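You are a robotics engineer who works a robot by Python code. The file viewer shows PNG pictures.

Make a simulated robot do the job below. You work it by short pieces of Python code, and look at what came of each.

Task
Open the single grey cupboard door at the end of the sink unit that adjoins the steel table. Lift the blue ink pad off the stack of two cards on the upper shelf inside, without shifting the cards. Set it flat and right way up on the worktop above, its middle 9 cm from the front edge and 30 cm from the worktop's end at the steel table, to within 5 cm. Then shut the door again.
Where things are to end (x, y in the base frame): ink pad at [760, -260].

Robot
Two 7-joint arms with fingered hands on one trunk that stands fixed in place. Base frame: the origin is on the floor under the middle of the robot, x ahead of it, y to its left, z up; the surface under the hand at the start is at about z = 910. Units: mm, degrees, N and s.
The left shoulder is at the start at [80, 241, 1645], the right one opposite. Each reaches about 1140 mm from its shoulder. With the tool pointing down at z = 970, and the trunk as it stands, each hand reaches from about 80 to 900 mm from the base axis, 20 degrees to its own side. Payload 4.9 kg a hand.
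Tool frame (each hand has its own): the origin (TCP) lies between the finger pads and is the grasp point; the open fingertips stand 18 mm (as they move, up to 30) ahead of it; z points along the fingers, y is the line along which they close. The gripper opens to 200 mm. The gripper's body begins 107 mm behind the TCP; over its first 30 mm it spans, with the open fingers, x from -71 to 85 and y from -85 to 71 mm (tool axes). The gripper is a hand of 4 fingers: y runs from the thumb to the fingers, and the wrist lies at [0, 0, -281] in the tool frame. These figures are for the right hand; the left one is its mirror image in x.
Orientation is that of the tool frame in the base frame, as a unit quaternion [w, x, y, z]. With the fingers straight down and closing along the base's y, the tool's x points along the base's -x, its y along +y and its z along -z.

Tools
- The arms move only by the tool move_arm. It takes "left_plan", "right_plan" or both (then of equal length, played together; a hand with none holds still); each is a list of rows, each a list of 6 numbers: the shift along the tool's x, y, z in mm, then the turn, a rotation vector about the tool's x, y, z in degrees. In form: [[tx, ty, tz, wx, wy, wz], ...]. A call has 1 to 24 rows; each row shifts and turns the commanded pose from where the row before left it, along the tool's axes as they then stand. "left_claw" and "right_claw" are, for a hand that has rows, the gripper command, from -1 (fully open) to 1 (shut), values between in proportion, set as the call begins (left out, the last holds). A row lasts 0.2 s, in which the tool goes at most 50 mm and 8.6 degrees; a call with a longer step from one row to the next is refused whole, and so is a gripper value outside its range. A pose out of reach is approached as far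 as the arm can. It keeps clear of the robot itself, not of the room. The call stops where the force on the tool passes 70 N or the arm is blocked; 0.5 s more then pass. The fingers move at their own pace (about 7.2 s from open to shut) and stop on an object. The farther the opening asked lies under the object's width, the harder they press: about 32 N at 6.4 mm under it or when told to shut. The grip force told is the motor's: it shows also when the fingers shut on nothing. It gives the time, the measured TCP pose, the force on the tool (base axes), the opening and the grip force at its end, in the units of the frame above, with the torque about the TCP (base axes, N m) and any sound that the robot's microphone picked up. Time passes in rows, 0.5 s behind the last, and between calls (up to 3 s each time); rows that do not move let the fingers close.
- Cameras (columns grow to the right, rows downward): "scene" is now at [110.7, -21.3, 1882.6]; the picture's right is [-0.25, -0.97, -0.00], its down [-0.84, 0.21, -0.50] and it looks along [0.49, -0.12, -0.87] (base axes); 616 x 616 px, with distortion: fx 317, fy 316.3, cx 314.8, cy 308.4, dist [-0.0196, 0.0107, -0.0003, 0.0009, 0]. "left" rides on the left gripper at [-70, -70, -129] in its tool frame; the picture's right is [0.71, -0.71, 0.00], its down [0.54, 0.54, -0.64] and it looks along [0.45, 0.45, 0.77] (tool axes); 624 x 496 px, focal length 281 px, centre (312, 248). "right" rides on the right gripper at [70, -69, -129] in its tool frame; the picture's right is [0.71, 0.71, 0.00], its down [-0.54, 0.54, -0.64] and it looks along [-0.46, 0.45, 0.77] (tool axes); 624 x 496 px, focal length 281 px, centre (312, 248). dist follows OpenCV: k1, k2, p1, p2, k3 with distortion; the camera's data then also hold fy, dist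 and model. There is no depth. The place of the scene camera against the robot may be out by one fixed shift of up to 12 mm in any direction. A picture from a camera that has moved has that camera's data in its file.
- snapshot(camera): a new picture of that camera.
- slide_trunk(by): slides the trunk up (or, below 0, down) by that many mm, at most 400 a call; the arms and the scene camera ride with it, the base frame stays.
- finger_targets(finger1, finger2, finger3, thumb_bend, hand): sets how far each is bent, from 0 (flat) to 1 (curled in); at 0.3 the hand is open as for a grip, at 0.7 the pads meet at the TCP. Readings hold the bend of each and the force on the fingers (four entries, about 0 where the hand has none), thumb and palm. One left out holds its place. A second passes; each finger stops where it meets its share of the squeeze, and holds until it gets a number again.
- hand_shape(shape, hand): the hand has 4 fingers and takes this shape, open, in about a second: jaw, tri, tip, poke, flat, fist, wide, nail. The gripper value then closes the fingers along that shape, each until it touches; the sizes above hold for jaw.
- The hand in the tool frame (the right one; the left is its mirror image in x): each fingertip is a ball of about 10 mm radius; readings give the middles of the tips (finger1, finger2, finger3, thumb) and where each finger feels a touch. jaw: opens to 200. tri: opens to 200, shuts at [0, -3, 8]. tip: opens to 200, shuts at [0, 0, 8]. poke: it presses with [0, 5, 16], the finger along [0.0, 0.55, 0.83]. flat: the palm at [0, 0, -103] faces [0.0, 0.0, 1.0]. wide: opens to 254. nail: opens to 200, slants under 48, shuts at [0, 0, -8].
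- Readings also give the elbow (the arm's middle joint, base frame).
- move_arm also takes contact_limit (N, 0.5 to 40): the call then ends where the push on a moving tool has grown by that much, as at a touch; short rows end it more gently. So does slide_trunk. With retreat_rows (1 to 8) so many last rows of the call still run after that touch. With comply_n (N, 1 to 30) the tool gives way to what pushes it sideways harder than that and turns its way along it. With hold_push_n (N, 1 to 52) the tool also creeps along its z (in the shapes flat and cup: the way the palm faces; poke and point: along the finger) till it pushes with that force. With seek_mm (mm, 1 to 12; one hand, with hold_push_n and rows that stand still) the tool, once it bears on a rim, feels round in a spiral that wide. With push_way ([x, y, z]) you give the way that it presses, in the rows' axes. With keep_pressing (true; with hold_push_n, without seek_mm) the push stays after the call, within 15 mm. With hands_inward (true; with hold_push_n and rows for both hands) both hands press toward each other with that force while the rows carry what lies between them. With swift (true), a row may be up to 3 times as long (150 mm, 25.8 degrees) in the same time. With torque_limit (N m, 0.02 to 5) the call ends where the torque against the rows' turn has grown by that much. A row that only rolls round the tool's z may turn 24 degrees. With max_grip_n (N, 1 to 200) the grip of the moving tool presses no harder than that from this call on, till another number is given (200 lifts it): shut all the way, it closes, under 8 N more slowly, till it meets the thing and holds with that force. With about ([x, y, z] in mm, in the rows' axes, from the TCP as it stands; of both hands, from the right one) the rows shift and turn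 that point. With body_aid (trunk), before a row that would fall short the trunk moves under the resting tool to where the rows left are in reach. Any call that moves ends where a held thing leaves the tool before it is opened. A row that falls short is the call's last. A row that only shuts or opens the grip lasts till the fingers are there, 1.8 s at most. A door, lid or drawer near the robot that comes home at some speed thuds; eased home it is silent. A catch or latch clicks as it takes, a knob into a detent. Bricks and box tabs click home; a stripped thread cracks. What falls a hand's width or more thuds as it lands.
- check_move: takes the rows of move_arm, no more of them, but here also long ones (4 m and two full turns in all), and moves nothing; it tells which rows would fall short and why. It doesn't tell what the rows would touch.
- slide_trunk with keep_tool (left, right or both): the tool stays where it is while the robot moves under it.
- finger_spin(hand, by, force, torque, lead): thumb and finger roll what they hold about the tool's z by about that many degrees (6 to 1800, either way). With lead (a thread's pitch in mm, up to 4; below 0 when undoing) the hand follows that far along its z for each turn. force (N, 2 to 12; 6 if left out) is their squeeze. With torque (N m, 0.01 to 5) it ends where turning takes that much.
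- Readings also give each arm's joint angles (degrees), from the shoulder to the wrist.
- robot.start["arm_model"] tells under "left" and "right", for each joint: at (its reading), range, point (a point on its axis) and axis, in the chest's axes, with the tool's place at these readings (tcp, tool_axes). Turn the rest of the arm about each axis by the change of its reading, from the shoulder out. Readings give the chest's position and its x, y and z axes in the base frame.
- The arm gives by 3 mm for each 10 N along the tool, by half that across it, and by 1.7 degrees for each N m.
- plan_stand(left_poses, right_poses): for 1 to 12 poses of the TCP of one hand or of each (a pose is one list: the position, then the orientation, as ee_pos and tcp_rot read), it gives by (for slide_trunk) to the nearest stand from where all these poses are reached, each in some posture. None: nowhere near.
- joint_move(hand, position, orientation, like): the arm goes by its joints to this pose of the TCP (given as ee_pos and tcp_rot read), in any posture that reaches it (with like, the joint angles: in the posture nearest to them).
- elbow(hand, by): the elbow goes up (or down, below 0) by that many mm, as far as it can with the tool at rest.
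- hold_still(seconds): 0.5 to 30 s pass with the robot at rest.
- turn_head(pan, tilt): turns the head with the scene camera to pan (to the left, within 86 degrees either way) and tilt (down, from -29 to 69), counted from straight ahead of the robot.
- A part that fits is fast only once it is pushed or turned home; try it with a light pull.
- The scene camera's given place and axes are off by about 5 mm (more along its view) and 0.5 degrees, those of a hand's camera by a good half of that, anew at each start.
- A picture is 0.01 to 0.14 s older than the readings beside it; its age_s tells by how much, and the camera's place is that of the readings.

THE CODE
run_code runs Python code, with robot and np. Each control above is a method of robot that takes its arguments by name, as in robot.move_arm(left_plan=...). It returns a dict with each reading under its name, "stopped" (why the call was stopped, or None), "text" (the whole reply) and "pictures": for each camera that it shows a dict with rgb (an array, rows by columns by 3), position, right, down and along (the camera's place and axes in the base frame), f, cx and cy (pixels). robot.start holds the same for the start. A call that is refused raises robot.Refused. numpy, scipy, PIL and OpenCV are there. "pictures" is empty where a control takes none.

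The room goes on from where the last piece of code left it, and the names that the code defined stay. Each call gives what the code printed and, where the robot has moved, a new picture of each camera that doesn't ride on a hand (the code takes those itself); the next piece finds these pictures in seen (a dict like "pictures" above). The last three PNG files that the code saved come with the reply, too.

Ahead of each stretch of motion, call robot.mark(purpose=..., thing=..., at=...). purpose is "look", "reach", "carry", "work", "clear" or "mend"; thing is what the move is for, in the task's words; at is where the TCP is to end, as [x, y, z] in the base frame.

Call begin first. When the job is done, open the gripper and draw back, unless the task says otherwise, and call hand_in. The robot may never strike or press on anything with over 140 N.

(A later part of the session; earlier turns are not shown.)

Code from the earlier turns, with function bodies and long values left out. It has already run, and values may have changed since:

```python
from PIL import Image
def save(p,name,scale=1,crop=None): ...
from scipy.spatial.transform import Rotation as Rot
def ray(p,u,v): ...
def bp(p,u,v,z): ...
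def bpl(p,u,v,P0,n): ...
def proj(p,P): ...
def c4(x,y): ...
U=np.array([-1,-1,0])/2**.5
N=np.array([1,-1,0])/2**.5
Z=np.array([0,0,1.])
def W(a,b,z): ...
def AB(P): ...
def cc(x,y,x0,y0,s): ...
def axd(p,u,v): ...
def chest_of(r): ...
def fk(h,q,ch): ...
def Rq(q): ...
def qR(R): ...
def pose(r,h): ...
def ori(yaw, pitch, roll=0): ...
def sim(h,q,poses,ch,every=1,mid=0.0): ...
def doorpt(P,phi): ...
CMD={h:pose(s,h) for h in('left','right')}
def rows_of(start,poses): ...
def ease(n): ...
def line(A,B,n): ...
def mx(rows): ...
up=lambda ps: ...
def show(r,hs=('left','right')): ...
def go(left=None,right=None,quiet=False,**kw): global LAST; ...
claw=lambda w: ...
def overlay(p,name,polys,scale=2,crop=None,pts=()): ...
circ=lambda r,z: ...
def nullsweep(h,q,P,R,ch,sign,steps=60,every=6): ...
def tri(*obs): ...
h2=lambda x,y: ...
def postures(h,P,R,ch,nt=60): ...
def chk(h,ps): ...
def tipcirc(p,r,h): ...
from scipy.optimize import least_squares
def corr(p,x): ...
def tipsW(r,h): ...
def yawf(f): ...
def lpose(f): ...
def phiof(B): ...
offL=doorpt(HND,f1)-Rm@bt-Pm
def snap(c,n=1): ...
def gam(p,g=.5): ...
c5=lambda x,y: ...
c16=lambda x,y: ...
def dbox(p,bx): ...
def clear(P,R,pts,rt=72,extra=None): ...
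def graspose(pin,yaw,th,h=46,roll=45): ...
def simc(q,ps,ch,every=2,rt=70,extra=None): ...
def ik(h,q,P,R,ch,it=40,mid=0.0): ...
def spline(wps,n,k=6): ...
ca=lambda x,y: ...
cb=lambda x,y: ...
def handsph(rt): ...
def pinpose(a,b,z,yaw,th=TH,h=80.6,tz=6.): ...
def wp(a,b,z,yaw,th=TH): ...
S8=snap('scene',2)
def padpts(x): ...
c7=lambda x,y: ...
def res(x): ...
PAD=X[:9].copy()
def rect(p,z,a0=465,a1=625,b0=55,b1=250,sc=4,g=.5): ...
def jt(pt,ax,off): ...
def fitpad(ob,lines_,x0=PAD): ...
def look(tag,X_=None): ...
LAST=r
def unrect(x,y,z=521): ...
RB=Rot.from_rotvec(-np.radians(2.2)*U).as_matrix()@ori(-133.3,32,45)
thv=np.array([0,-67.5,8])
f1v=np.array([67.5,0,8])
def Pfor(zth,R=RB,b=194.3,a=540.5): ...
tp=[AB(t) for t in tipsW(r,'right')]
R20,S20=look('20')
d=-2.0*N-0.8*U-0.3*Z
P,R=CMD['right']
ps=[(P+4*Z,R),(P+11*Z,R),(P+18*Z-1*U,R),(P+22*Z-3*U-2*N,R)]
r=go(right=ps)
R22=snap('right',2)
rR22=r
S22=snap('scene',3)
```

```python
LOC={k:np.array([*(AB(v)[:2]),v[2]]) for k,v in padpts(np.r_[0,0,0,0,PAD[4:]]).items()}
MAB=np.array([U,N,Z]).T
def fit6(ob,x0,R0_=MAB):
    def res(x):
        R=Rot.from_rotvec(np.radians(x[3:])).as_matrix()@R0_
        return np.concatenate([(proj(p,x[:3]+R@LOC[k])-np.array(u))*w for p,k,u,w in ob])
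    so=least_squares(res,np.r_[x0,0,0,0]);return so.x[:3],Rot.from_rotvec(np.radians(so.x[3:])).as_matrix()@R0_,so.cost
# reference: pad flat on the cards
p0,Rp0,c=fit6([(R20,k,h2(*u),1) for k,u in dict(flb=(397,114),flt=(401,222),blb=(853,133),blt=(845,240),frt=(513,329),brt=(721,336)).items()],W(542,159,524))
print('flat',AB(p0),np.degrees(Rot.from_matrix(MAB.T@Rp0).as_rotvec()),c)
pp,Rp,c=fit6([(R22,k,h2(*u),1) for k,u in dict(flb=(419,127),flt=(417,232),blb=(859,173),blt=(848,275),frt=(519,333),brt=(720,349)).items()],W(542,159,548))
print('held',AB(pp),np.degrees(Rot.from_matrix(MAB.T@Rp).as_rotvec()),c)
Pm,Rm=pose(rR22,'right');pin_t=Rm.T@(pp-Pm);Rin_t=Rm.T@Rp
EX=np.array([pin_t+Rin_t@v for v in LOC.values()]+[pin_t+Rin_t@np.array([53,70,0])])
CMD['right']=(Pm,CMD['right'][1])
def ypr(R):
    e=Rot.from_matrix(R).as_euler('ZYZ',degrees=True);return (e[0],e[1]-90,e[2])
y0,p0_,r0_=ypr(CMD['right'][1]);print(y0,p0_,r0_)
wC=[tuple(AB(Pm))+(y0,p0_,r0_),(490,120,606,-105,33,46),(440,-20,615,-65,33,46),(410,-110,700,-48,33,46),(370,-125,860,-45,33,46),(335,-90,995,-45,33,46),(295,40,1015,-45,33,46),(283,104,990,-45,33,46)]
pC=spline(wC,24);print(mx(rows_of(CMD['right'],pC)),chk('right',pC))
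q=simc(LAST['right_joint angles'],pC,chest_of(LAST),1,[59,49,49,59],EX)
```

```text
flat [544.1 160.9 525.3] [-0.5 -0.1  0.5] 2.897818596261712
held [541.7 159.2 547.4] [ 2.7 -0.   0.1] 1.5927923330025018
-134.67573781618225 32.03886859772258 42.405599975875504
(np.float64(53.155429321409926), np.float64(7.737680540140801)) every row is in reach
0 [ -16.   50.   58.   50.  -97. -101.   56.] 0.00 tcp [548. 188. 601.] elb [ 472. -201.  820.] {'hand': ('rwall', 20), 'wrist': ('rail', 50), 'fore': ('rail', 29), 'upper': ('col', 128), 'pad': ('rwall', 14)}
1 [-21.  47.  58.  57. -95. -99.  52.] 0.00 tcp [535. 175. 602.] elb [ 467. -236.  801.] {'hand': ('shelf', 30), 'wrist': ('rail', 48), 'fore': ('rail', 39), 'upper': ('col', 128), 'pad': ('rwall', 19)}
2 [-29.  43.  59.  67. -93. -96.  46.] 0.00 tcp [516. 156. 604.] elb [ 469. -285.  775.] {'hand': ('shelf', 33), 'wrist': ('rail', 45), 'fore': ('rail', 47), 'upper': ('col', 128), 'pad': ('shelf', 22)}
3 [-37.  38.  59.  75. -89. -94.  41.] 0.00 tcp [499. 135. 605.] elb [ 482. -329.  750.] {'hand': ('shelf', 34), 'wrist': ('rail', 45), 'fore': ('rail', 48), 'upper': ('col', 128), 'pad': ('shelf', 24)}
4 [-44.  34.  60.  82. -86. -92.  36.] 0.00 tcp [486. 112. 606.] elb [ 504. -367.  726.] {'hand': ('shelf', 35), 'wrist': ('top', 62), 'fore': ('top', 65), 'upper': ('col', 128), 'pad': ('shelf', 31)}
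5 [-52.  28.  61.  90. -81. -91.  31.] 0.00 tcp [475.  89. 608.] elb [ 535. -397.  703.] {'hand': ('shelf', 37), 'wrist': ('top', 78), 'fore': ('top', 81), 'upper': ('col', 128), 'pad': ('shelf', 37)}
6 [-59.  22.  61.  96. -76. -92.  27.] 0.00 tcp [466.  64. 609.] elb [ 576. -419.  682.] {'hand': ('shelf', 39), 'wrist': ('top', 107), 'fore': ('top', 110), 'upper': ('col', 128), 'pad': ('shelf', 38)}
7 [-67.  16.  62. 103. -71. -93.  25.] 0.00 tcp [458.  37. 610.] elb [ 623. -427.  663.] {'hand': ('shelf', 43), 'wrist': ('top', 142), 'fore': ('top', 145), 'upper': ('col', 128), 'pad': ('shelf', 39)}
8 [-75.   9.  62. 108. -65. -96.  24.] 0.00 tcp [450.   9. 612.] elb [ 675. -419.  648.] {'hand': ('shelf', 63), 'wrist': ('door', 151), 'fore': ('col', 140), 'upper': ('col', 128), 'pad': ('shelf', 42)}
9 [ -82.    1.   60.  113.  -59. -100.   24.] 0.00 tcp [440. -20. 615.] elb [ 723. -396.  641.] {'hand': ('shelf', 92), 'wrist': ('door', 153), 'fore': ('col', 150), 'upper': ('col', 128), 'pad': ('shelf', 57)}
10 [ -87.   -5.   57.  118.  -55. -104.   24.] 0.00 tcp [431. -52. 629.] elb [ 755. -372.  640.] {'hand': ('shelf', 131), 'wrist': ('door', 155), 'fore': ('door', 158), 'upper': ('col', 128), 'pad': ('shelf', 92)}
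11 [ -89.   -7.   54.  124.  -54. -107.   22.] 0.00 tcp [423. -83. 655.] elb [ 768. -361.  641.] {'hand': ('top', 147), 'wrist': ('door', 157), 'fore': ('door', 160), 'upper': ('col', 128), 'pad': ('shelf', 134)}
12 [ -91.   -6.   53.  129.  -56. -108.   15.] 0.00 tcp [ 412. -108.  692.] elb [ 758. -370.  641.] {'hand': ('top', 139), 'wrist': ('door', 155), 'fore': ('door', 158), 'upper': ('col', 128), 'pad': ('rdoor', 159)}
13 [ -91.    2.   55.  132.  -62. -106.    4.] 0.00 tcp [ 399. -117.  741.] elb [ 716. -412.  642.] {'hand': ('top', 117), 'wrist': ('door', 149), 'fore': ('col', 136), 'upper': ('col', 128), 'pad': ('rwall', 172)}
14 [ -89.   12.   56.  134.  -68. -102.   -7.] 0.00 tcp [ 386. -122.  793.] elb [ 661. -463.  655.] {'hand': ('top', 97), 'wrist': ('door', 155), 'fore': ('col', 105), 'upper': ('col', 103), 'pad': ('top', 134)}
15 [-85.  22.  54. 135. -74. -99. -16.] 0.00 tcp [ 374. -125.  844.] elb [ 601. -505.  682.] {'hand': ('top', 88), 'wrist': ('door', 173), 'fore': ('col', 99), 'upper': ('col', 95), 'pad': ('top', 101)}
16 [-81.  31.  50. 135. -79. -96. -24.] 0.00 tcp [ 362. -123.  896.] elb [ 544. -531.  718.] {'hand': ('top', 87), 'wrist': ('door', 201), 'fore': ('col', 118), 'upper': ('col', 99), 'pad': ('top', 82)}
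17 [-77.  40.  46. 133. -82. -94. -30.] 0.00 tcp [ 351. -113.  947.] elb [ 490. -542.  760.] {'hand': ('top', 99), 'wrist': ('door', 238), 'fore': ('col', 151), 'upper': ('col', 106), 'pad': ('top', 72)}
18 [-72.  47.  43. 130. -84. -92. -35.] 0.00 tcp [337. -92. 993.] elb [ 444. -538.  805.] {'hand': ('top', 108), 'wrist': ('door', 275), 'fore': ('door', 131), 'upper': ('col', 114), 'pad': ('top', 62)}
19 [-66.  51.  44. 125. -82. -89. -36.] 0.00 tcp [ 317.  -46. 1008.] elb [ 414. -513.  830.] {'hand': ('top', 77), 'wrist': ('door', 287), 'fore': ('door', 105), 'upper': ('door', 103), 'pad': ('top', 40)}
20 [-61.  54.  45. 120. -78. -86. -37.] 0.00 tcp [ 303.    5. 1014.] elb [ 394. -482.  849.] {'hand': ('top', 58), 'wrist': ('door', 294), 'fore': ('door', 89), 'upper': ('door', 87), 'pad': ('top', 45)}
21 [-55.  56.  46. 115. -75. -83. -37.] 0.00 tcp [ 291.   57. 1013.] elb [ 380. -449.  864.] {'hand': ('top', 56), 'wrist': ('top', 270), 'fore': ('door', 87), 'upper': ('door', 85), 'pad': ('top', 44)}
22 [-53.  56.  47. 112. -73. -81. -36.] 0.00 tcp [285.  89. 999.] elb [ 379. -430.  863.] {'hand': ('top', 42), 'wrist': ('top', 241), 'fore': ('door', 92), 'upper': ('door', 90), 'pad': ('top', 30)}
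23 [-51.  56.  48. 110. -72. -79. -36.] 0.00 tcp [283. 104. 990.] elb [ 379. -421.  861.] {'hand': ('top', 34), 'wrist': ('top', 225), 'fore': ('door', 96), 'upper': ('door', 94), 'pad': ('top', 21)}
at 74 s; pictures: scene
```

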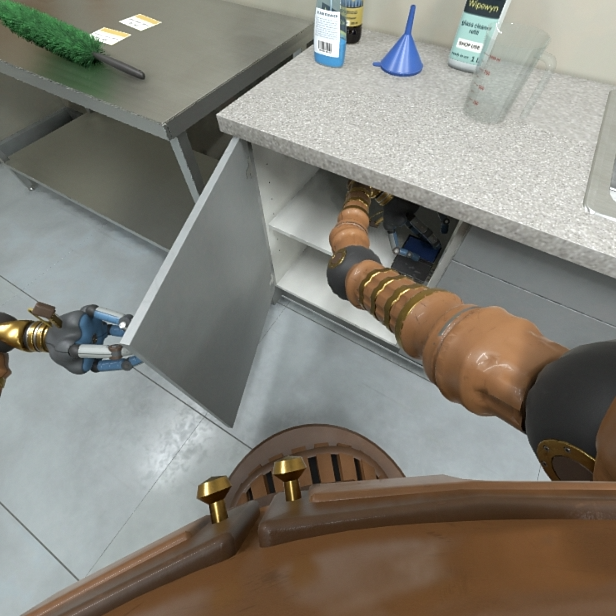

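```python
RLV=Rot.from_rotvec(-np.radians(3.0)*U).as_matrix()@CMD['right'][1];yl,pl,rl=ypr(RLV);print(yl,pl,rl)
chn=chest_of(LAST)
wC1=[tuple(AB(Pm))+(y0,p0_,r0_),(490,120,606,-105,pl,rl),(430,0,615,-62,pl,rl),(385,-85,650,-40,pl,rl)]
pC1=spline(wC1,17);print(mx(rows_of(CMD['right'],pC1)),chk('right',pC1))
q1=simc(LAST['right_joint angles'],pC1,chn,4,[59,49,49,59],EX)
for dz in(200,280,340):
    print('--- dz',dz);ch=(chn[0]+dz*Z,chn[1])
    w0=list(wC1[-1]);w0[2]+=dz
    wC2=[tuple(w0)]+([(365,-80,985,-40,pl,rl)] if w0[2]<960 else [])+[(320,20,1008,-43,pl,rl),(283,104,985,-45,pl,rl)]
    pC2=spline(wC2,12);q=simc(q1,pC2,ch,4,[59,49,49,59],EX)
    ql=LAST['left_joint angles']
    for d in np.linspace(0,dz,8): ql,e,pts=ik('left',ql,*lpose(70),(chn[0]+d*Z,chn[1]))
    arc=[lpose(f) for f in np.linspace(70,0,15)]
    sim('left',ql,arc,ch,3)
    print(chk('left',[(CMD['left'][0]-dz*Z,CMD['left'][1])]+[(p-dz*Z,r_) for p,r_ in arc]))
```

```text
-136.5524101328972 32.00670471517745 38.867230277440356
(np.float64(28.428160159566758), np.float64(6.7127282893169715)) every row is in reach
0 [ -15.   51.   58.   49.  -97. -101.   56.] 0.00 tcp [550. 189. 601.] elb [ 473. -196.  822.] {'hand': ('rwall', 19), 'wrist': ('rail', 51), 'fore': ('rail', 28), 'upper': ('col', 128), 'pad': ('rwall', 12)}
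4 [-37.  38.  59.  75. -90. -94.  35.] 0.00 tcp [499. 133. 605.] elb [ 483. -330.  748.] {'hand': ('shelf', 30), 'wrist': ('rail', 49), 'fore': ('rail', 52), 'upper': ('col', 128), 'pad': ('rwall', 24)}
8 [-61.  20.  61.  97. -75. -91.  19.] 0.00 tcp [460.  63. 609.] elb [ 589. -420.  676.] {'hand': ('shelf', 35), 'wrist': ('top', 118), 'fore': ('top', 121), 'upper': ('col', 128), 'pad': ('shelf', 36)}
12 [-81.  -2.  57. 115. -56. -97.  15.] 0.00 tcp [422. -16. 618.] elb [ 742. -383.  640.] {'hand': ('shelf', 95), 'wrist': ('door', 162), 'fore': ('col', 159), 'upper': ('col', 128), 'pad': ('shelf', 58)}
16 [-87. -11.  49. 125. -49. -99.  12.] 0.00 tcp [385. -85. 650.] elb [ 790. -345.  644.] {'hand': ('top', 151), 'wrist': ('door', 169), 'fore': ('door', 172), 'upper': ('col', 128), 'pad': ('shelf', 126)}
--- dz 200
0 [-87. -10.  50. 126. -49. -99.  10.] 0.00 tcp [385. -85. 862.] elb [ 784. -350.  843.] {'hand': ('top', 45), 'wrist': ('door', 215), 'fore': ('col', 187), 'upper': ('col', 128), 'pad': ('top', 57)}
4 [-84.  12.  56. 133. -60. -95. -17.] 0.00 tcp [364. -79. 987.] elb [ 659. -450.  854.] {'hand': ('top', 88), 'wrist': ('door', 291), 'fore': ('col', 118), 'upper': ('col', 115), 'pad': ('top', 40)}
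8 [-65.  30.  56. 118. -61. -79. -26.] 0.00 tcp [ 309.   44. 1006.] elb [ 526. -457.  912.] {'hand': ('top', 46), 'wrist': ('top', 270), 'fore': ('col', 184), 'upper': ('col', 127), 'pad': ('top', 47)}
11 [-57.  35.  55. 107. -62. -72. -24.] 0.00 tcp [283. 104. 985.] elb [ 493. -430.  933.] {'hand': ('top', 25), 'wrist': ('top', 219), 'fore': ('door', 209), 'upper': ('col', 128), 'pad': ('top', 26)}
0 q [-85. -34.  77.  85. 112. -98.  32.] e0.000 tcp [ 192. -482.  745.] elb [ 239. -906.  910.] r498 wr [ -44. -625.  794.] r697 fore r498
3 q [-62. -30.  50. 102. 104. -81.  39.] e0.000 tcp [ 323. -423.  745.] elb [ 338. -933.  887.] r437 wr [ 110. -599.  794.] r545 fore r431
6 q [-56. -29.  29. 110.  95. -58.  44.] e0.000 tcp [ 434. -333.  745.] elb [ 372. -926.  878.] r408 wr [ 249. -539.  794.] r414 fore r357
9 q [-57. -20.  15. 107.  81. -35.  55.] e0.000 tcp [ 517. -217.  745.] elb [ 391. -860.  853.] r348 wr [ 369. -450.  794.] r337 fore r274
12 q [-57.  -6.   6.  95.  56. -17.  78.] e0.000 tcp [567. -82. 745.] elb [ 422. -750.  837.] r261 wr [ 468. -340.  794.] r345 fore r218
14 q [-59.   6.   4.  82.  18.  -9. 116.] e0.000 tcp [581.  13. 745.] elb [ 445. -662.  846.] r210 wr [ 518. -257.  794.] r398 fore r200
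every row is in reach
--- dz 280
0 [-87. -10.  50. 126. -49. -99.  10.] 0.00 tcp [383. -85. 939.] elb [ 783. -350.  923.] {'hand': ('top', 72), 'wrist': ('door', 264), 'fore': ('col', 186), 'upper': ('col', 128), 'pad': ('top', 33)}
4 [-82.   9.  58. 124. -56. -89.  -9.] 0.00 tcp [ 343.  -41. 1001.] elb [ 674. -433.  929.] {'hand': ('top', 68), 'wrist': ('door', 297), 'fore': ('col', 128), 'upper': ('col', 124), 'pad': ('top', 43)}
8 [-66.  24.  59. 111. -59. -74. -16.] 0.00 tcp [ 303.   58. 1003.] elb [ 567. -447.  968.] {'hand': ('top', 43), 'wrist': ('top', 259), 'fore': ('col', 166), 'upper': ('col', 127), 'pad': ('top', 44)}
11 [-59.  29.  58. 103. -60. -68. -15.] 0.00 tcp [283. 104. 985.] elb [ 532. -431.  986.] {'hand': ('top', 25), 'wrist': ('top', 219), 'fore': ('col', 200), 'upper': ('col', 128), 'pad': ('top', 26)}
0 q [-92. -32.  79.  70. 109. -98.  21.] e0.000 tcp [ 192. -482.  745.] elb [ 232. -873.  981.] r486 wr [ -44. -625.  794.] r697 fore r486
3 q [-64. -27.  50.  89. 103. -83.  29.] e0.000 tcp [ 323. -423.  745.] elb [ 340. -904.  954.] r416 wr [ 110. -599.  794.] r545 fore r415
6 q [-56. -26.  28.  96. 100. -59.  32.] e0.000 tcp [ 434. -333.  745.] elb [ 378. -902.  947.] r387 wr [ 249. -539.  794.] r414 fore r350
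9 q [-55. -18.  14.  94.  95. -36.  36.] e0.000 tcp [ 517. -217.  745.] elb [ 399. -842.  928.] r330 wr [ 369. -450.  794.] r337 fore r269
12 q [-57.  -4.   6.  82.  95. -15.  37.] e0.000 tcp [567. -82. 745.] elb [ 425. -734.  918.] r250 wr [ 468. -340.  794.] r345 fore r216
14 q [-67.   9.  14.  68. 128.  -6.   4.] e0.000 tcp [581.  13. 745.] elb [ 458. -644.  931.] r196 wr [ 518. -257.  794.] r398 fore r191
every row is in reach
--- dz 340
0 [-87. -10.  50. 125. -49. -98.  10.] 0.00 tcp [381. -79. 992.] elb [ 783. -351.  983.] {'hand': ('top', 91), 'wrist': ('door', 305), 'fore': ('col', 186), 'upper': ('col', 128), 'pad': ('top', 45)}
4 [-81.   7.  60. 117. -54. -84.  -2.] 0.00 tcp [ 338.  -13. 1007.] elb [ 688. -420.  986.] {'hand': ('top', 56), 'wrist': ('door', 302), 'fore': ('col', 135), 'upper': ('col', 128), 'pad': ('top', 48)}
8 [-67.  21.  61. 105. -59. -70.  -9.] 0.00 tcp [ 298.   65. 1000.] elb [ 589. -441. 1017.] {'hand': ('top', 40), 'wrist': ('top', 252), 'fore': ('col', 158), 'upper': ('col', 127), 'pad': ('top', 42)}
11 [-61.  25.  60.  98. -61. -64.  -9.] 0.00 tcp [283. 104. 985.] elb [ 555. -430. 1032.] {'hand': ('top', 25), 'wrist': ('top', 219), 'fore': ('col', 187), 'upper': ('col', 128), 'pad': ('top', 26)}
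0 q [-102.  -30.   84.   56.  109.  -98.   11.] e0.000 tcp [ 192. -482.  745.] elb [ 218. -835. 1038.] r481 wr [ -44. -625.  794.] r697 fore r481
3 q [-67. -23.  53.  77. 101. -84.  21.] e0.000 tcp [ 323. -423.  745.] elb [ 340. -873. 1004.] r396 wr [ 110. -599.  794.] r545 fore r396
6 q [-57. -22.  29.  85. 103. -60.  23.] e0.000 tcp [ 434. -333.  745.] elb [ 380. -875.  998.] r367 wr [ 249. -539.  794.] r414 fore r344
9 q [-55. -14.  14.  82. 105. -38.  23.] e0.000 tcp [ 517. -217.  745.] elb [ 404. -818.  983.] r311 wr [ 369. -450.  794.] r337 fore r266
12 q [-55.  -0.   4.  69. 124. -18.   7.] e0.000 tcp [567. -82. 745.] elb [ 430. -709.  979.] r236 wr [ 468. -340.  794.] r345 fore r214
14 q [-64.  13.  12.  53. 159. -15. -28.] e0.000 tcp [581.  13. 745.] elb [ 464. -612. 1000.] r190 wr [ 518. -257.  794.] r398 fore r190
every row is in reach
at 74 s; pictures: scene
```

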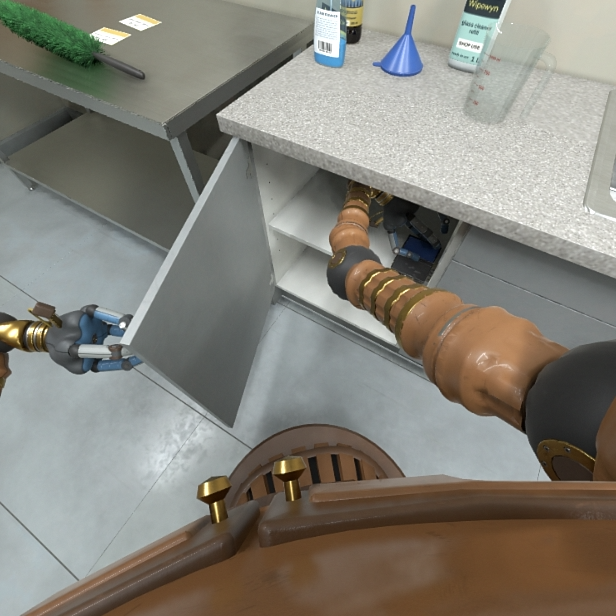

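```python
wC1=[tuple(AB(Pm))+(y0,p0_,r0_),(485,120,606,-106,pl,rl),(430,0,617,-62,pl,rl),(390,-95,660,-40,pl,rl)]
pC1=spline(wC1,18);t=chk('right',pC1);print(mx(rows_of(CMD['right'],pC1)),t)
if t.startswith('every'):
    r=go(right=pC1)
    R23=snap('right',2);save(gam(R23,.7),'r23.png',2)
    S23=snap('scene',3);Image.fromarray(np.hstack([rect(S8,521),rect(S23,521)])).save('cmp23.png')
```

```text
(np.float64(28.79292731503747), np.float64(6.431544276141112)) every row is in reach
t 78.2 stopped None chest [1.1, 1.3, 1086.8]
right P [ 564.2 -192.8  660.2] AB [390.7 -95.5 660.2] dP [-0.9 -0.2  0.2] dR [-0.2 -0.2  0.1] F [-0.2, 0.3, -1.4] T [0.01, -0.02, -0.01] w 94.9 g 6.9
   q [-85.1, -11.3, 45.7, 127.5, -50.4, -100.6, 11.1] elbAB [ 792.8 -342.8  639.2] bend [0.5, 0.55, 0.55, 0.5] ff [8.8, 0.1, 0.1, 0.1, 8.1, 0.0] tips [[58.3, 4.3, 8.6], [-0.1, 48.9, 7.2], [-48.9, 0.7, 5.5], [0.3, -58.6, 7.9]]
{'left_touch': [None, None, [21.1, 5.6, -11.7], [-6.0, -20.0, -18.3]], 'right_touch': [[55.7, -2.3, 7.5], None, None, [5.7, -56.0, 8.4]], "right joints allow a turn about the tool's z of": [160.0, -190.0]}
at 78 s; pictures: scene, r23.png, cmp23.png
```

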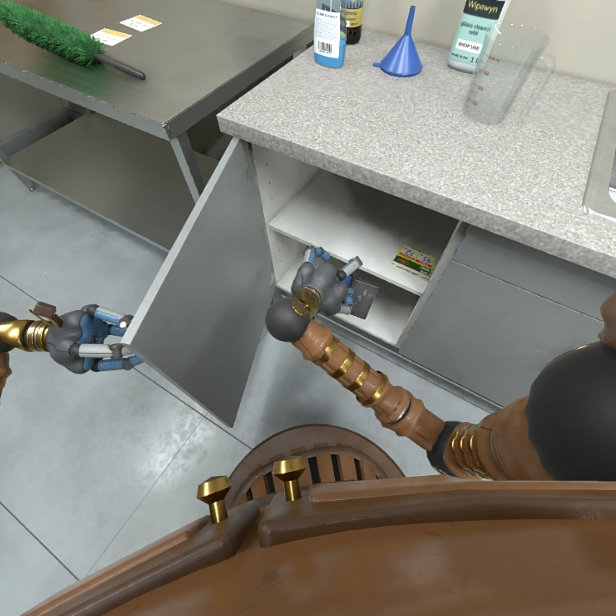

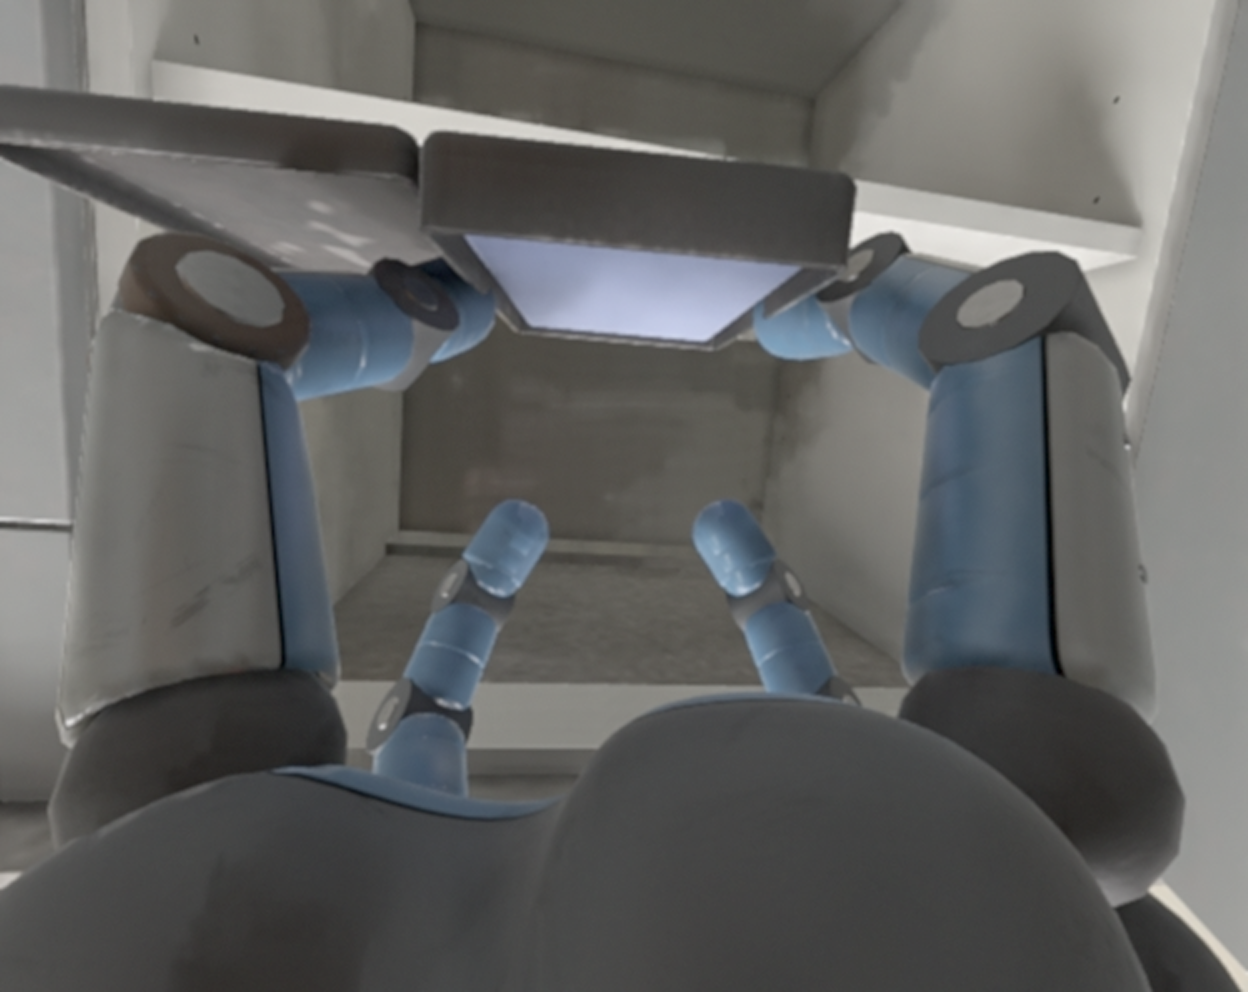

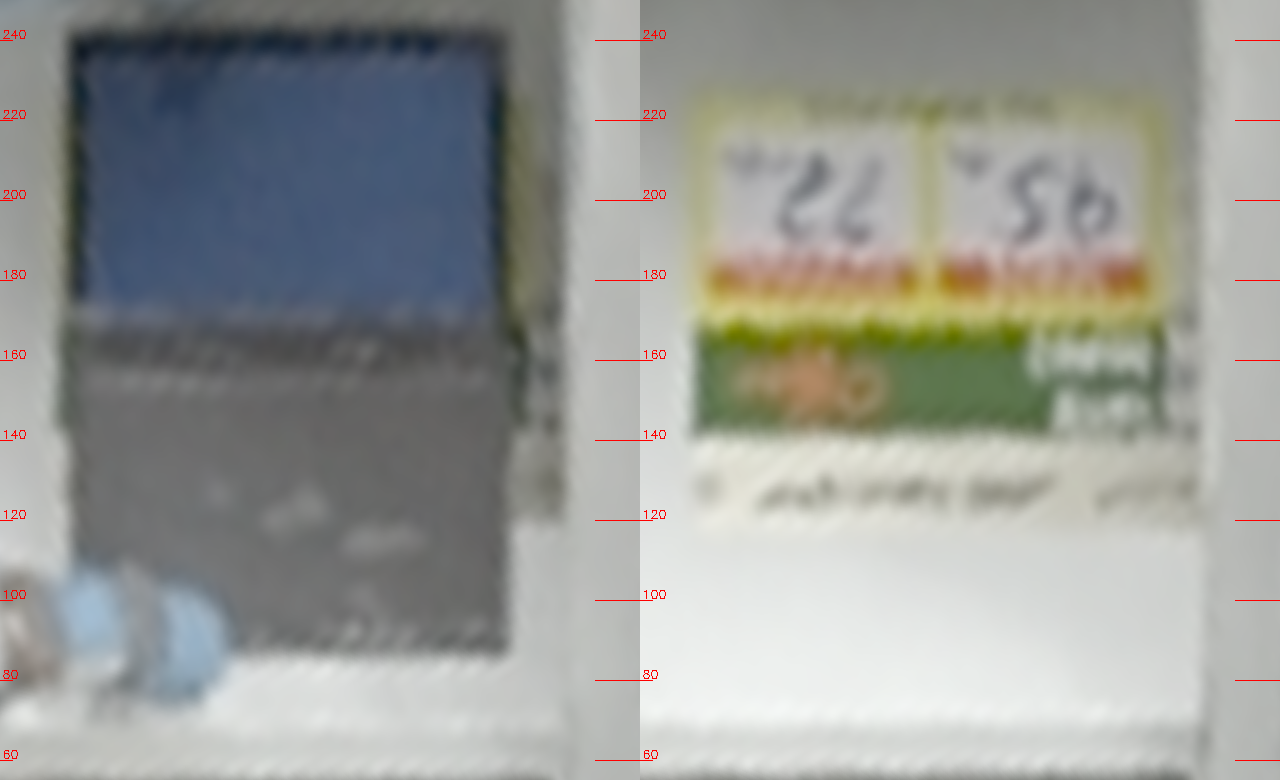

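```python
RP=ori(-46.6,pl,rl)
def Pplace(z): return W(312,90.5,z)-RP@pin_t
# the fit reads the pad's underside about 4 mm high
robot.mark(purpose='carry',thing='blue ink pad',at=[float(x) for x in Pplace(912)])
r=robot.slide_trunk(by=240,keep_tool='left');LAST=r
CMD['right']=(pose(r,'right')[0],CMD['right'][1]);show(r)
e=AB(Pplace(928));print(e)
wC2=[tuple(AB(CMD['right'][0]))+(-40,pl,rl),(368,-78,985,-41,pl,rl),(320,20,1008,-44,pl,rl),tuple(e)+(-46.6,pl,rl)]
pC2=spline(wC2,13);t=chk('right',pC2+[(Pplace(905),RP)]);print(mx(rows_of(CMD['right'],pC2)),t)
q=simc(LAST['right_joint angles'],pC2,chest_of(LAST),2,[59,49,49,59],EX)
if not r['stopped'] and t.startswith('every') and r['right_finger forces'][0]>4:
    r=go(right=pC2)
R24=snap('right',2);save(gam(R24,.8),'r24.png',2)
```

```text
t 82.2 stopped None chest [2.3, 2.4, 1325.2]
left P [432.6 223.5 744.4] AB [ 189.4 -482.9  744.4] dP [ 1.2  3.1 -0.6] dR [-0.4 -0.1  0. ] F [-2.8, 1.3, 0.1] T [0.01, -0.07, 0.04] w 0.2 g 30.2
   q [-87.4, -32.9, 77.5, 77.9, 110.5, -98.8, 25.7] elbAB [ 234.5 -894.3  944.1] bend [0.7, 0.69, 0.7, 0.69] ff [0.0, 0.0, 0.4, 0.0, 2.2, 0.1] tips [[-5.2, -0.3, 10.0], [4.2, 9.6, 9.1], [8.3, -1.8, 9.3], [0.2, -11.9, 8.0]]
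right P [ 563.9 -193.7  900.5] AB [391.6 -95.  900.5] dP [0. 0. 0.] dR [-0.2 -0.2  0.1] F [-0.1, -0.1, -1.2] T [0.02, -0.03, 0.01] w 95.4 g 7.4
   q [-86.6, -11.7, 46.7, 127.5, -50.1, -101.1, 11.5] elbAB [ 795.3 -338.2  883.2] bend [0.5, 0.55, 0.55, 0.5] ff [8.6, 0.0, 0.0, 0.1, 7.9, 0.1] tips [[60.0, 3.1, 8.9], [-0.1, 48.9, 7.2], [-48.9, 0.7, 5.5], [0.3, -58.6, 7.9]]
{'left_touch': [None, None, None, [-6.0, -19.8, -18.4]], 'right_touch': [[55.5, -1.3, 7.7], None, None, [6.1, -56.0, 9.2]]}
[274.6 104.2 979.3]
(np.float64(27.90897179324548), np.float64(0.7502735778291137)) every row is in reach
0 [ -86.  -10.   48.  128.  -50. -101.    9.] 0.00 tcp [390. -95. 910.] elb [ 785. -352.  881.] {'hand': ('top', 62), 'wrist': ('door', 246), 'fore': ('col', 184), 'upper': ('col', 126), 'pad': ('top', 43)}
2 [ -86.   -3.   52.  130.  -54. -100.   -1.] 0.00 tcp [381. -90. 955.] elb [ 743. -387.  878.] {'hand': ('top', 87), 'wrist': ('door', 273), 'fore': ('col', 154), 'upper': ('col', 126), 'pad': ('top', 38)}
4 [-82.  10.  56. 128. -58. -93. -12.] 0.00 tcp [358. -63. 994.] elb [ 669. -439.  889.] {'hand': ('top', 79), 'wrist': ('door', 294), 'fore': ('col', 123), 'upper': ('col', 120), 'pad': ('top', 39)}
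6 [-74.  19.  57. 123. -59. -86. -18.] 0.00 tcp [ 336.  -14. 1005.] elb [ 607. -459.  909.] {'hand': ('top', 54), 'wrist': ('door', 298), 'fore': ('col', 134), 'upper': ('col', 119), 'pad': ('top', 47)}
8 [-66.  26.  56. 116. -61. -79. -20.] 0.00 tcp [ 312.   36. 1007.] elb [ 555. -455.  933.] {'hand': ('top', 47), 'wrist': ('top', 276), 'fore': ('col', 167), 'upper': ('col', 124), 'pad': ('top', 48)}
10 [-60.  30.  56. 107. -62. -73. -18.] 0.00 tcp [287.  83. 992.] elb [ 520. -439.  952.] {'hand': ('top', 32), 'wrist': ('top', 236), 'fore': ('col', 201), 'upper': ('col', 126), 'pad': ('top', 33)}
12 [-57.  32.  55. 102. -63. -70. -17.] 0.00 tcp [275. 104. 979.] elb [ 506. -429.  961.] {'hand': ('top', 20), 'wrist': ('top', 214), 'fore': ('top', 217), 'upper': ('col', 126), 'pad': ('top', 21)}
t 85.2 stopped None chest [4.1, 2.4, 1326.9]
right P [ 789.1 -251.1  979.7] AB [272.9 104.8 979.7] dP [1.6 0.7 0.4] dR [ 0.1 -0.   0.2] F [-0.2, 1.1, -0.2] T [0.0, -0.02, 0.02] w 95.4 g 7.5
   q [-56.5, 31.3, 53.5, 103.6, -62.4, -72.1, -16.5] elbAB [ 511.  -420.1  959.1] bend [0.5, 0.55, 0.55, 0.5] ff [8.7, 0.0, 0.1, 0.0, 8.0, 0.0] tips [[60.0, 3.1, 8.9], [-0.1, 48.9, 7.2], [-48.9, 0.7, 5.5], [0.3, -58.6, 7.9]]
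{'left_touch': [None, None, [21.2, 6.2, -13.3], [-5.8, -19.8, -18.5]], 'right_touch': [[54.7, -1.8, 7.4], None, None, [5.4, -55.7, 8.4]], "right joints allow a turn about the tool's z of": [200.0, -160.0]}
at 85 s; pictures: scene, r24.png
```

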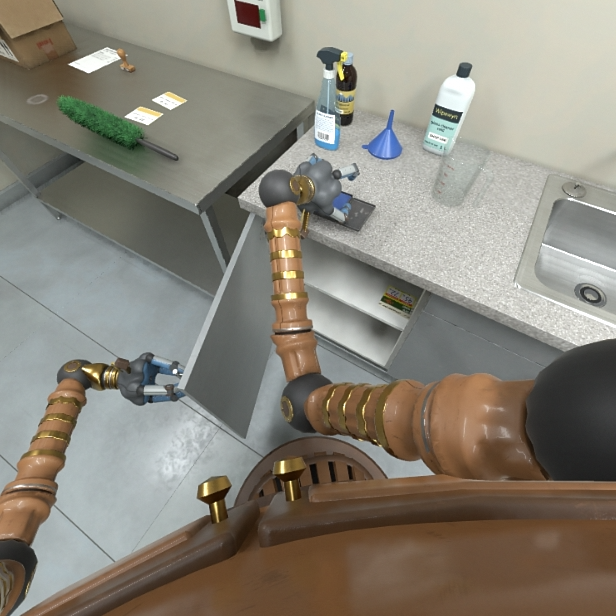

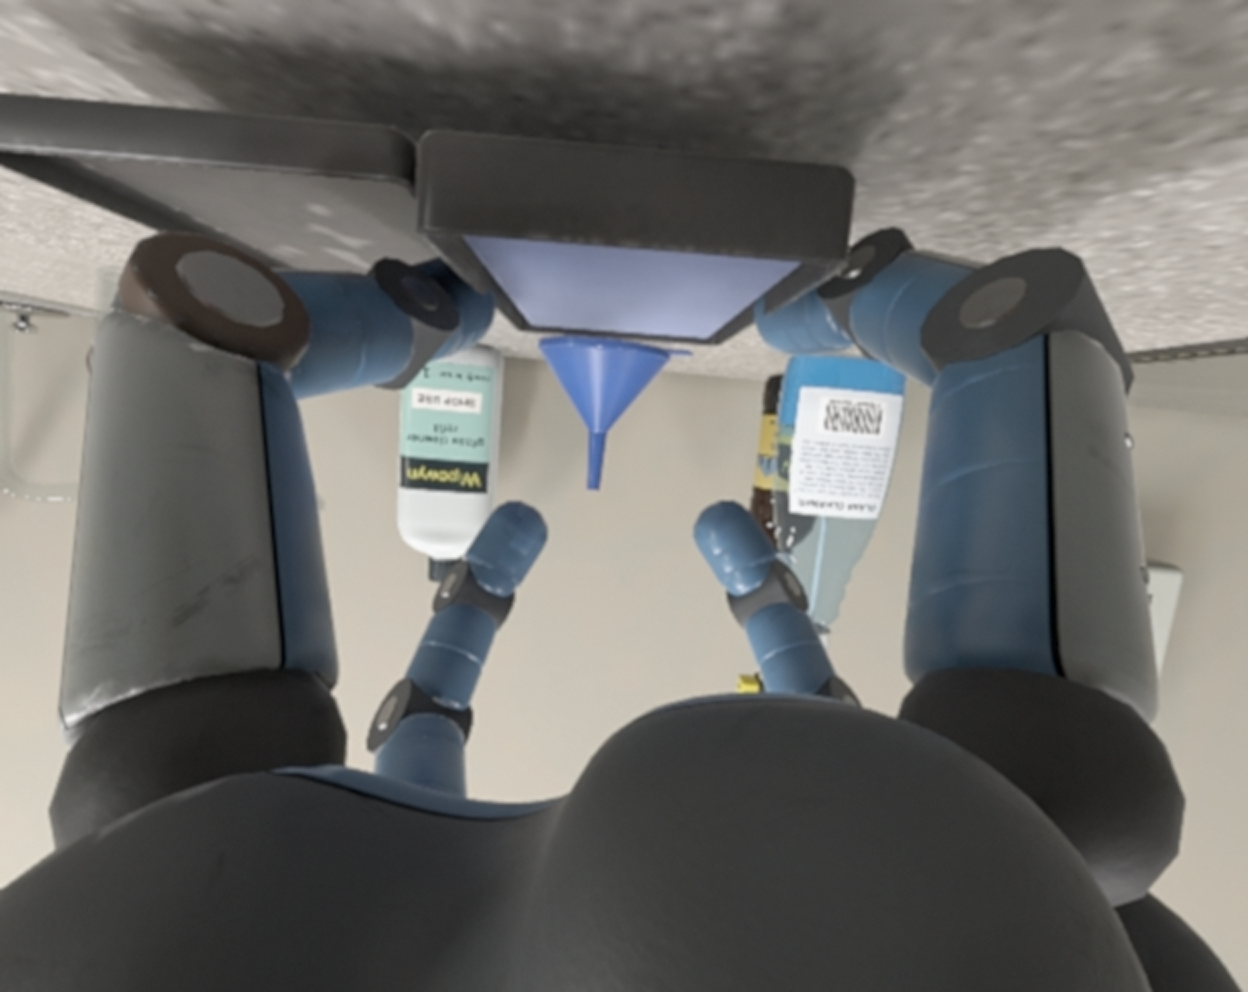

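```python
P,R=CMD['right']
ps=[(P+1.5*U-d*Z,R) for d in[4,8,10.5]+list(np.arange(12,27,1.5))]
r=go(right=ps,contact_limit=2.0)
print([AB(t) for t in tipsW(r,'right')]);Pm,Rm=pose(r,'right');print(AB(Pm+Rm@pin_t),Pm+Rm@pin_t)
R25=snap('right',2);save(gam(R25,.8),'r25.png',2)
```

```text
t 87.2 stopped stopped in row 7 (right hand): the force on the tool changed by as much as was asked; the commanded pose now lies on the row's line, as far along as the tool got chest [4.0, 2.4, 1326.9]
right P [ 787.3 -252.6  965.1] AB [275.3 104.6 965.1] dP [ 0.9  0.3 11.3] dR [ 0.2 -0.   0.3] F [0.2, -0.2, 0.7] T [0.0, 0.03, 0.04] w 93.7 g 7.3
   q [-56.9, 29.7, 53.8, 103.1, -61.7, -71.5, -14.9] elbAB [ 521.5 -421.2  950.1] bend [0.51, 0.55, 0.55, 0.5] ff [7.4, 0.1, 0.0, 0.0, 7.1, 0.0] tips [[57.9, 5.4, 8.2], [-0.1, 48.9, 7.2], [-48.9, 0.7, 5.5], [0.3, -58.6, 7.9]]
{'left_touch': [None, None, [21.3, 5.8, -12.7], [-5.7, -19.8, -18.3]], 'right_touch': [[52.6, 0.7, 7.9], None, None, [5.7, -54.7, 9.4]], "right joints allow a turn about the tool's z of": [200.0, -160.0], 'stopped in row 7 (right hand)': "the force on the tool changed by as much as was asked; the commanded pose now lies on the row's line, as far along as the tool got"}
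[array([234.3,  90.3, 925.6]), array([237.9, 127.9, 987.4]), array([306.1, 129. , 994.7]), array([320.3,  90.6, 929.4])]
[312.6  91.  913.7] [ 751.3 -269.4  913.7]
at 87 s; pictures: scene, r25.png
```

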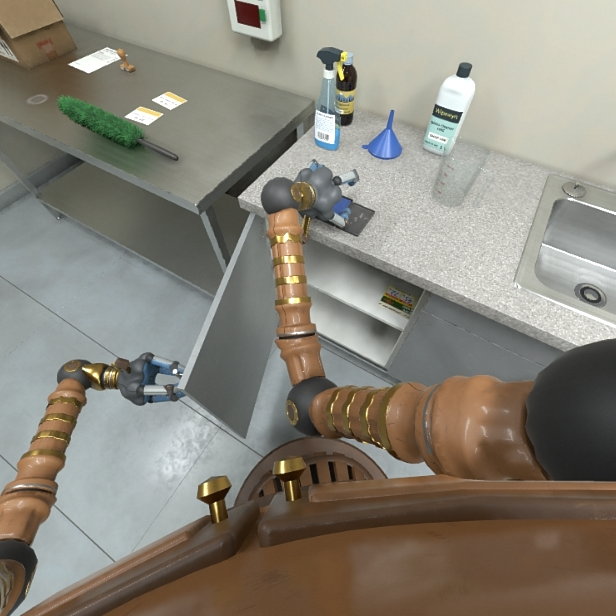

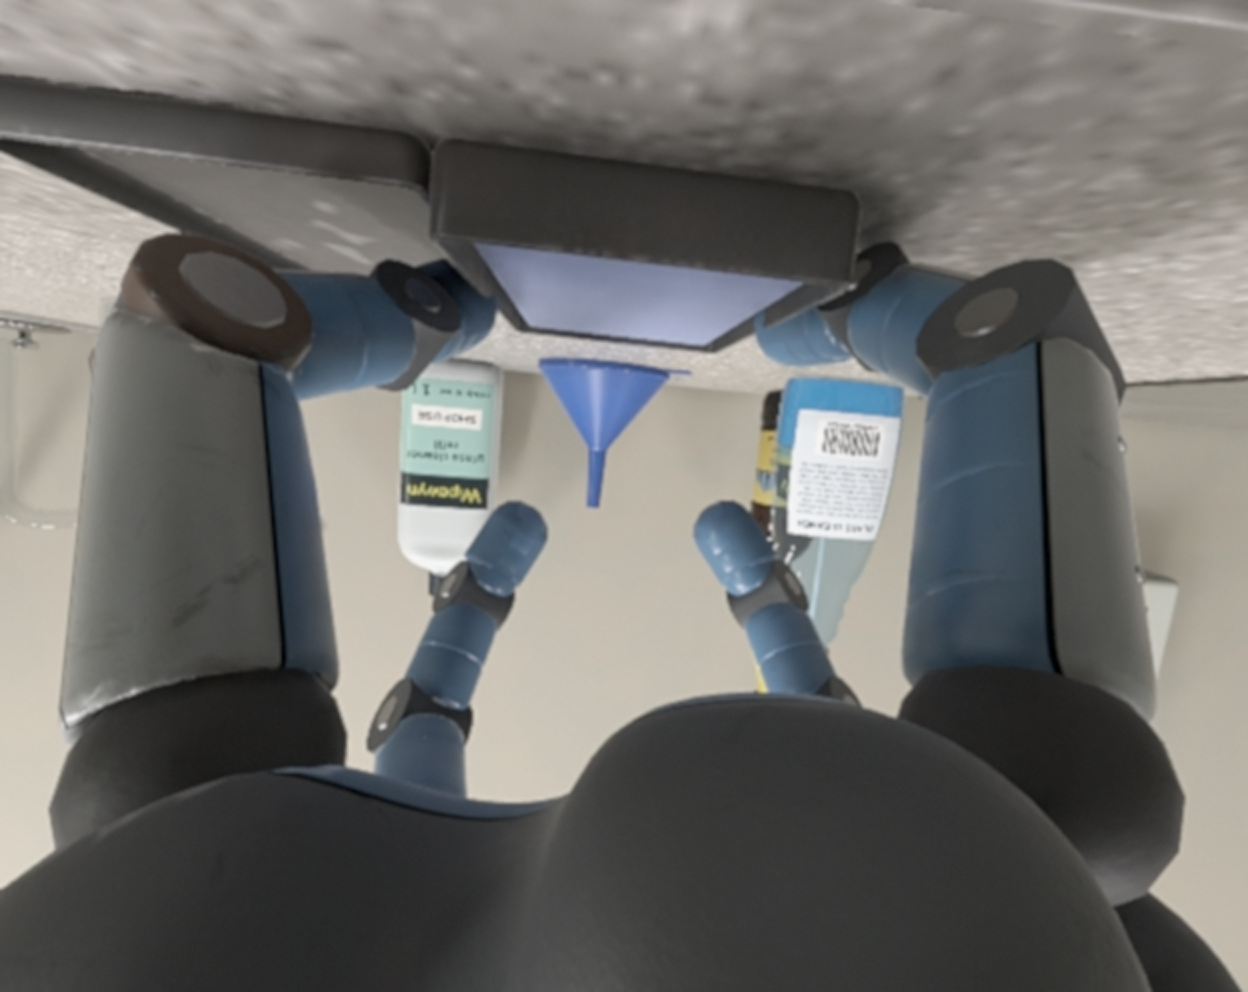

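```python
CMD['right']=(pose(LAST,'right')[0],CMD['right'][1]);P,R=CMD['right']
PRET=W(520,60,1080)
robot.mark(purpose='clear',thing='blue ink pad',at=[float(x) for x in PRET])
ps=[(P+d*Z,R) for d in[0,0.5,2,3.7,5.4,7.5,12,22,36]]
r=go(right=ps,right_claw=claw(130))
print([AB(t) for t in tipsW(r,'right')])
R26=snap('right',2);save(gam(R26,.8),'r26.png',2)
L8=snap('left');save(L8,'l8.png',1)
Pl=pose(r,'left')[0];CMD['left']=(Pl,CMD['left'][1]);dl=Pl-lpose(70)[0];print(dl,AB(lpose(0)[0]))
def lclose(f):
    P,R=lpose(f);k=np.clip(f/70,0,1);return (P+dl*k+offL*(1-k),R)
n=24
arc=[lclose(70-(70-3)*t) for t in ease(n)]
ret=spline([tuple(AB(CMD['right'][0]))+(-46.6,pl,rl),(330,90,1050,-46,34,40),(520,60,1080,-45,38,45)],13);ret+=[ret[-1]]*(n-13)
print(mx(rows_of(CMD['left'],arc)),mx(rows_of(CMD['right'],ret)))
print(robot.check_move(left_plan=rows_of(CMD['left'],arc[1::2]+[lclose(-.6)]),right_plan=rows_of(CMD['right'],ret[1::2]+[ret[-1]]))['text'].split('\n')[0])
q=simc(r['right_joint angles'],ret[:13],chest_of(r),3,100)
sim('left',r['left_joint angles'],arc+[lclose(-.6)],chest_of(r),4)
```

```text
t 90.9 stopped None chest [4.0, 2.5, 1326.8]
right P [ 786.4 -251.7 1002.6] AB [ 275.3  103.3 1002.6] dP [-0.9  0.9  1.5] dR [ 0.2 -0.   0.1] F [0.6, 0.0, -0.3] T [0.02, -0.01, 0.02] w 131.2 g 0.1
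   q [-55.7, 32.2, 52.2, 105.2, -62.3, -73.5, -18.6] elbAB [ 504.5 -422.4  958.7] bend [0.43, 0.44, 0.44, 0.44] ff [0.1, 0.1, 0.0, 0.0, 0.1, 0.0] tips [[76.7, -1.1, 8.3], [0.0, 73.7, 8.0], [-74.4, 0.3, 7.7], [0.0, -74.8, 7.1]]
{'left_touch': [None, None, None, [-5.4, -18.6, -18.3]], "right joints allow a turn about the tool's z of": [200.0, -160.0]}
[array([227.2,  79.5, 947.2]), array([ 218.8,  136.2, 1037.7]), array([ 322.8,  139.5, 1047.6]), array([332.9,  82.8, 958.9])]
[ 0.8  3.9 -0.6] [580.5  12.5 745. ]
(np.float64(29.330972193814866), np.float64(3.0093106602866366)) (np.float64(24.69500403146518), np.float64(0.7889569478663567))
every row is in reach
0 [-55.  33.  52. 105. -62. -74. -19.] 0.00 tcp [ 280.  103. 1007.] elb [ 503. -422.  964.] {'hand': ('top', 21), 'wrist': ('top', 239), 'fore': ('col', 225), 'upper': ('col', 127)}
3 [-56.  32.  53. 115. -59. -79. -28.] 0.00 tcp [ 329.   90. 1049.] elb [ 505. -426.  963.] {'hand': ('top', 65), 'wrist': ('top', 287), 'fore': ('col', 221), 'upper': ('col', 127)}
6 [-57.  29.  56. 127. -54. -86. -34.] 0.00 tcp [ 399.   77. 1068.] elb [ 525. -426.  949.] {'hand': ('top', 87), 'wrist': ('top', 314), 'fore': ('col', 209), 'upper': ('col', 127)}
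9 [-57.  26.  60. 137. -49. -91. -40.] 0.00 tcp [ 471.   66. 1078.] elb [ 548. -419.  935.] {'hand': ('top', 99), 'wrist': ('top', 331), 'fore': ('col', 200), 'upper': ('col', 127)}
12 [-57.  24.  64. 142. -44. -95. -43.] 0.00 tcp [ 520.   60. 1080.] elb [ 567. -412.  925.] {'hand': ('top', 103), 'wrist': ('top', 337), 'fore': ('col', 196), 'upper': ('col', 127)}
0 q [-86. -32.  76.  79. 110. -97.  27.] e0.000 tcp [ 198. -481.  744.] elb [ 243. -895.  942.] r488 wr [ -36. -627.  793.] r690 fore r488
4 q [-67. -29.  55.  93. 105. -85.  33.] e0.000 tcp [ 296. -438.  744.] elb [ 321. -919.  923.] r440 wr [  79. -609.  793.] r575 fore r440
8 q [-58. -29.  36. 101. 101. -67.  36.] e0.000 tcp [ 392. -371.  744.] elb [ 359. -926.  918.] r417 wr [ 195. -566.  793.] r463 fore r391
12 q [-57. -25.  22. 103.  95. -47.  41.] e0.000 tcp [ 471. -285.  744.] elb [ 378. -896.  904.] r382 wr [ 302. -504.  793.] r374 fore r321
16 q [-59. -16.  14.  98.  86. -30.  48.] e0.000 tcp [ 530. -185.  744.] elb [ 396. -829.  885.] r324 wr [ 392. -424.  793.] r333 fore r259
20 q [-60.  -4.   8.  88.  73. -14.  61.] e0.000 tcp [566. -73. 744.] elb [ 423. -736.  877.] r253 wr [ 471. -333.  793.] r349 fore r217
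24 q [-60.   8.   6.  74.  56.  -4.  77.] e0.000 tcp [578.  19. 744.] elb [ 449. -648.  889.] r205 wr [ 516. -250.  793.] r405 fore r199
at 91 s; pictures: scene, r26.png, l8.png
```

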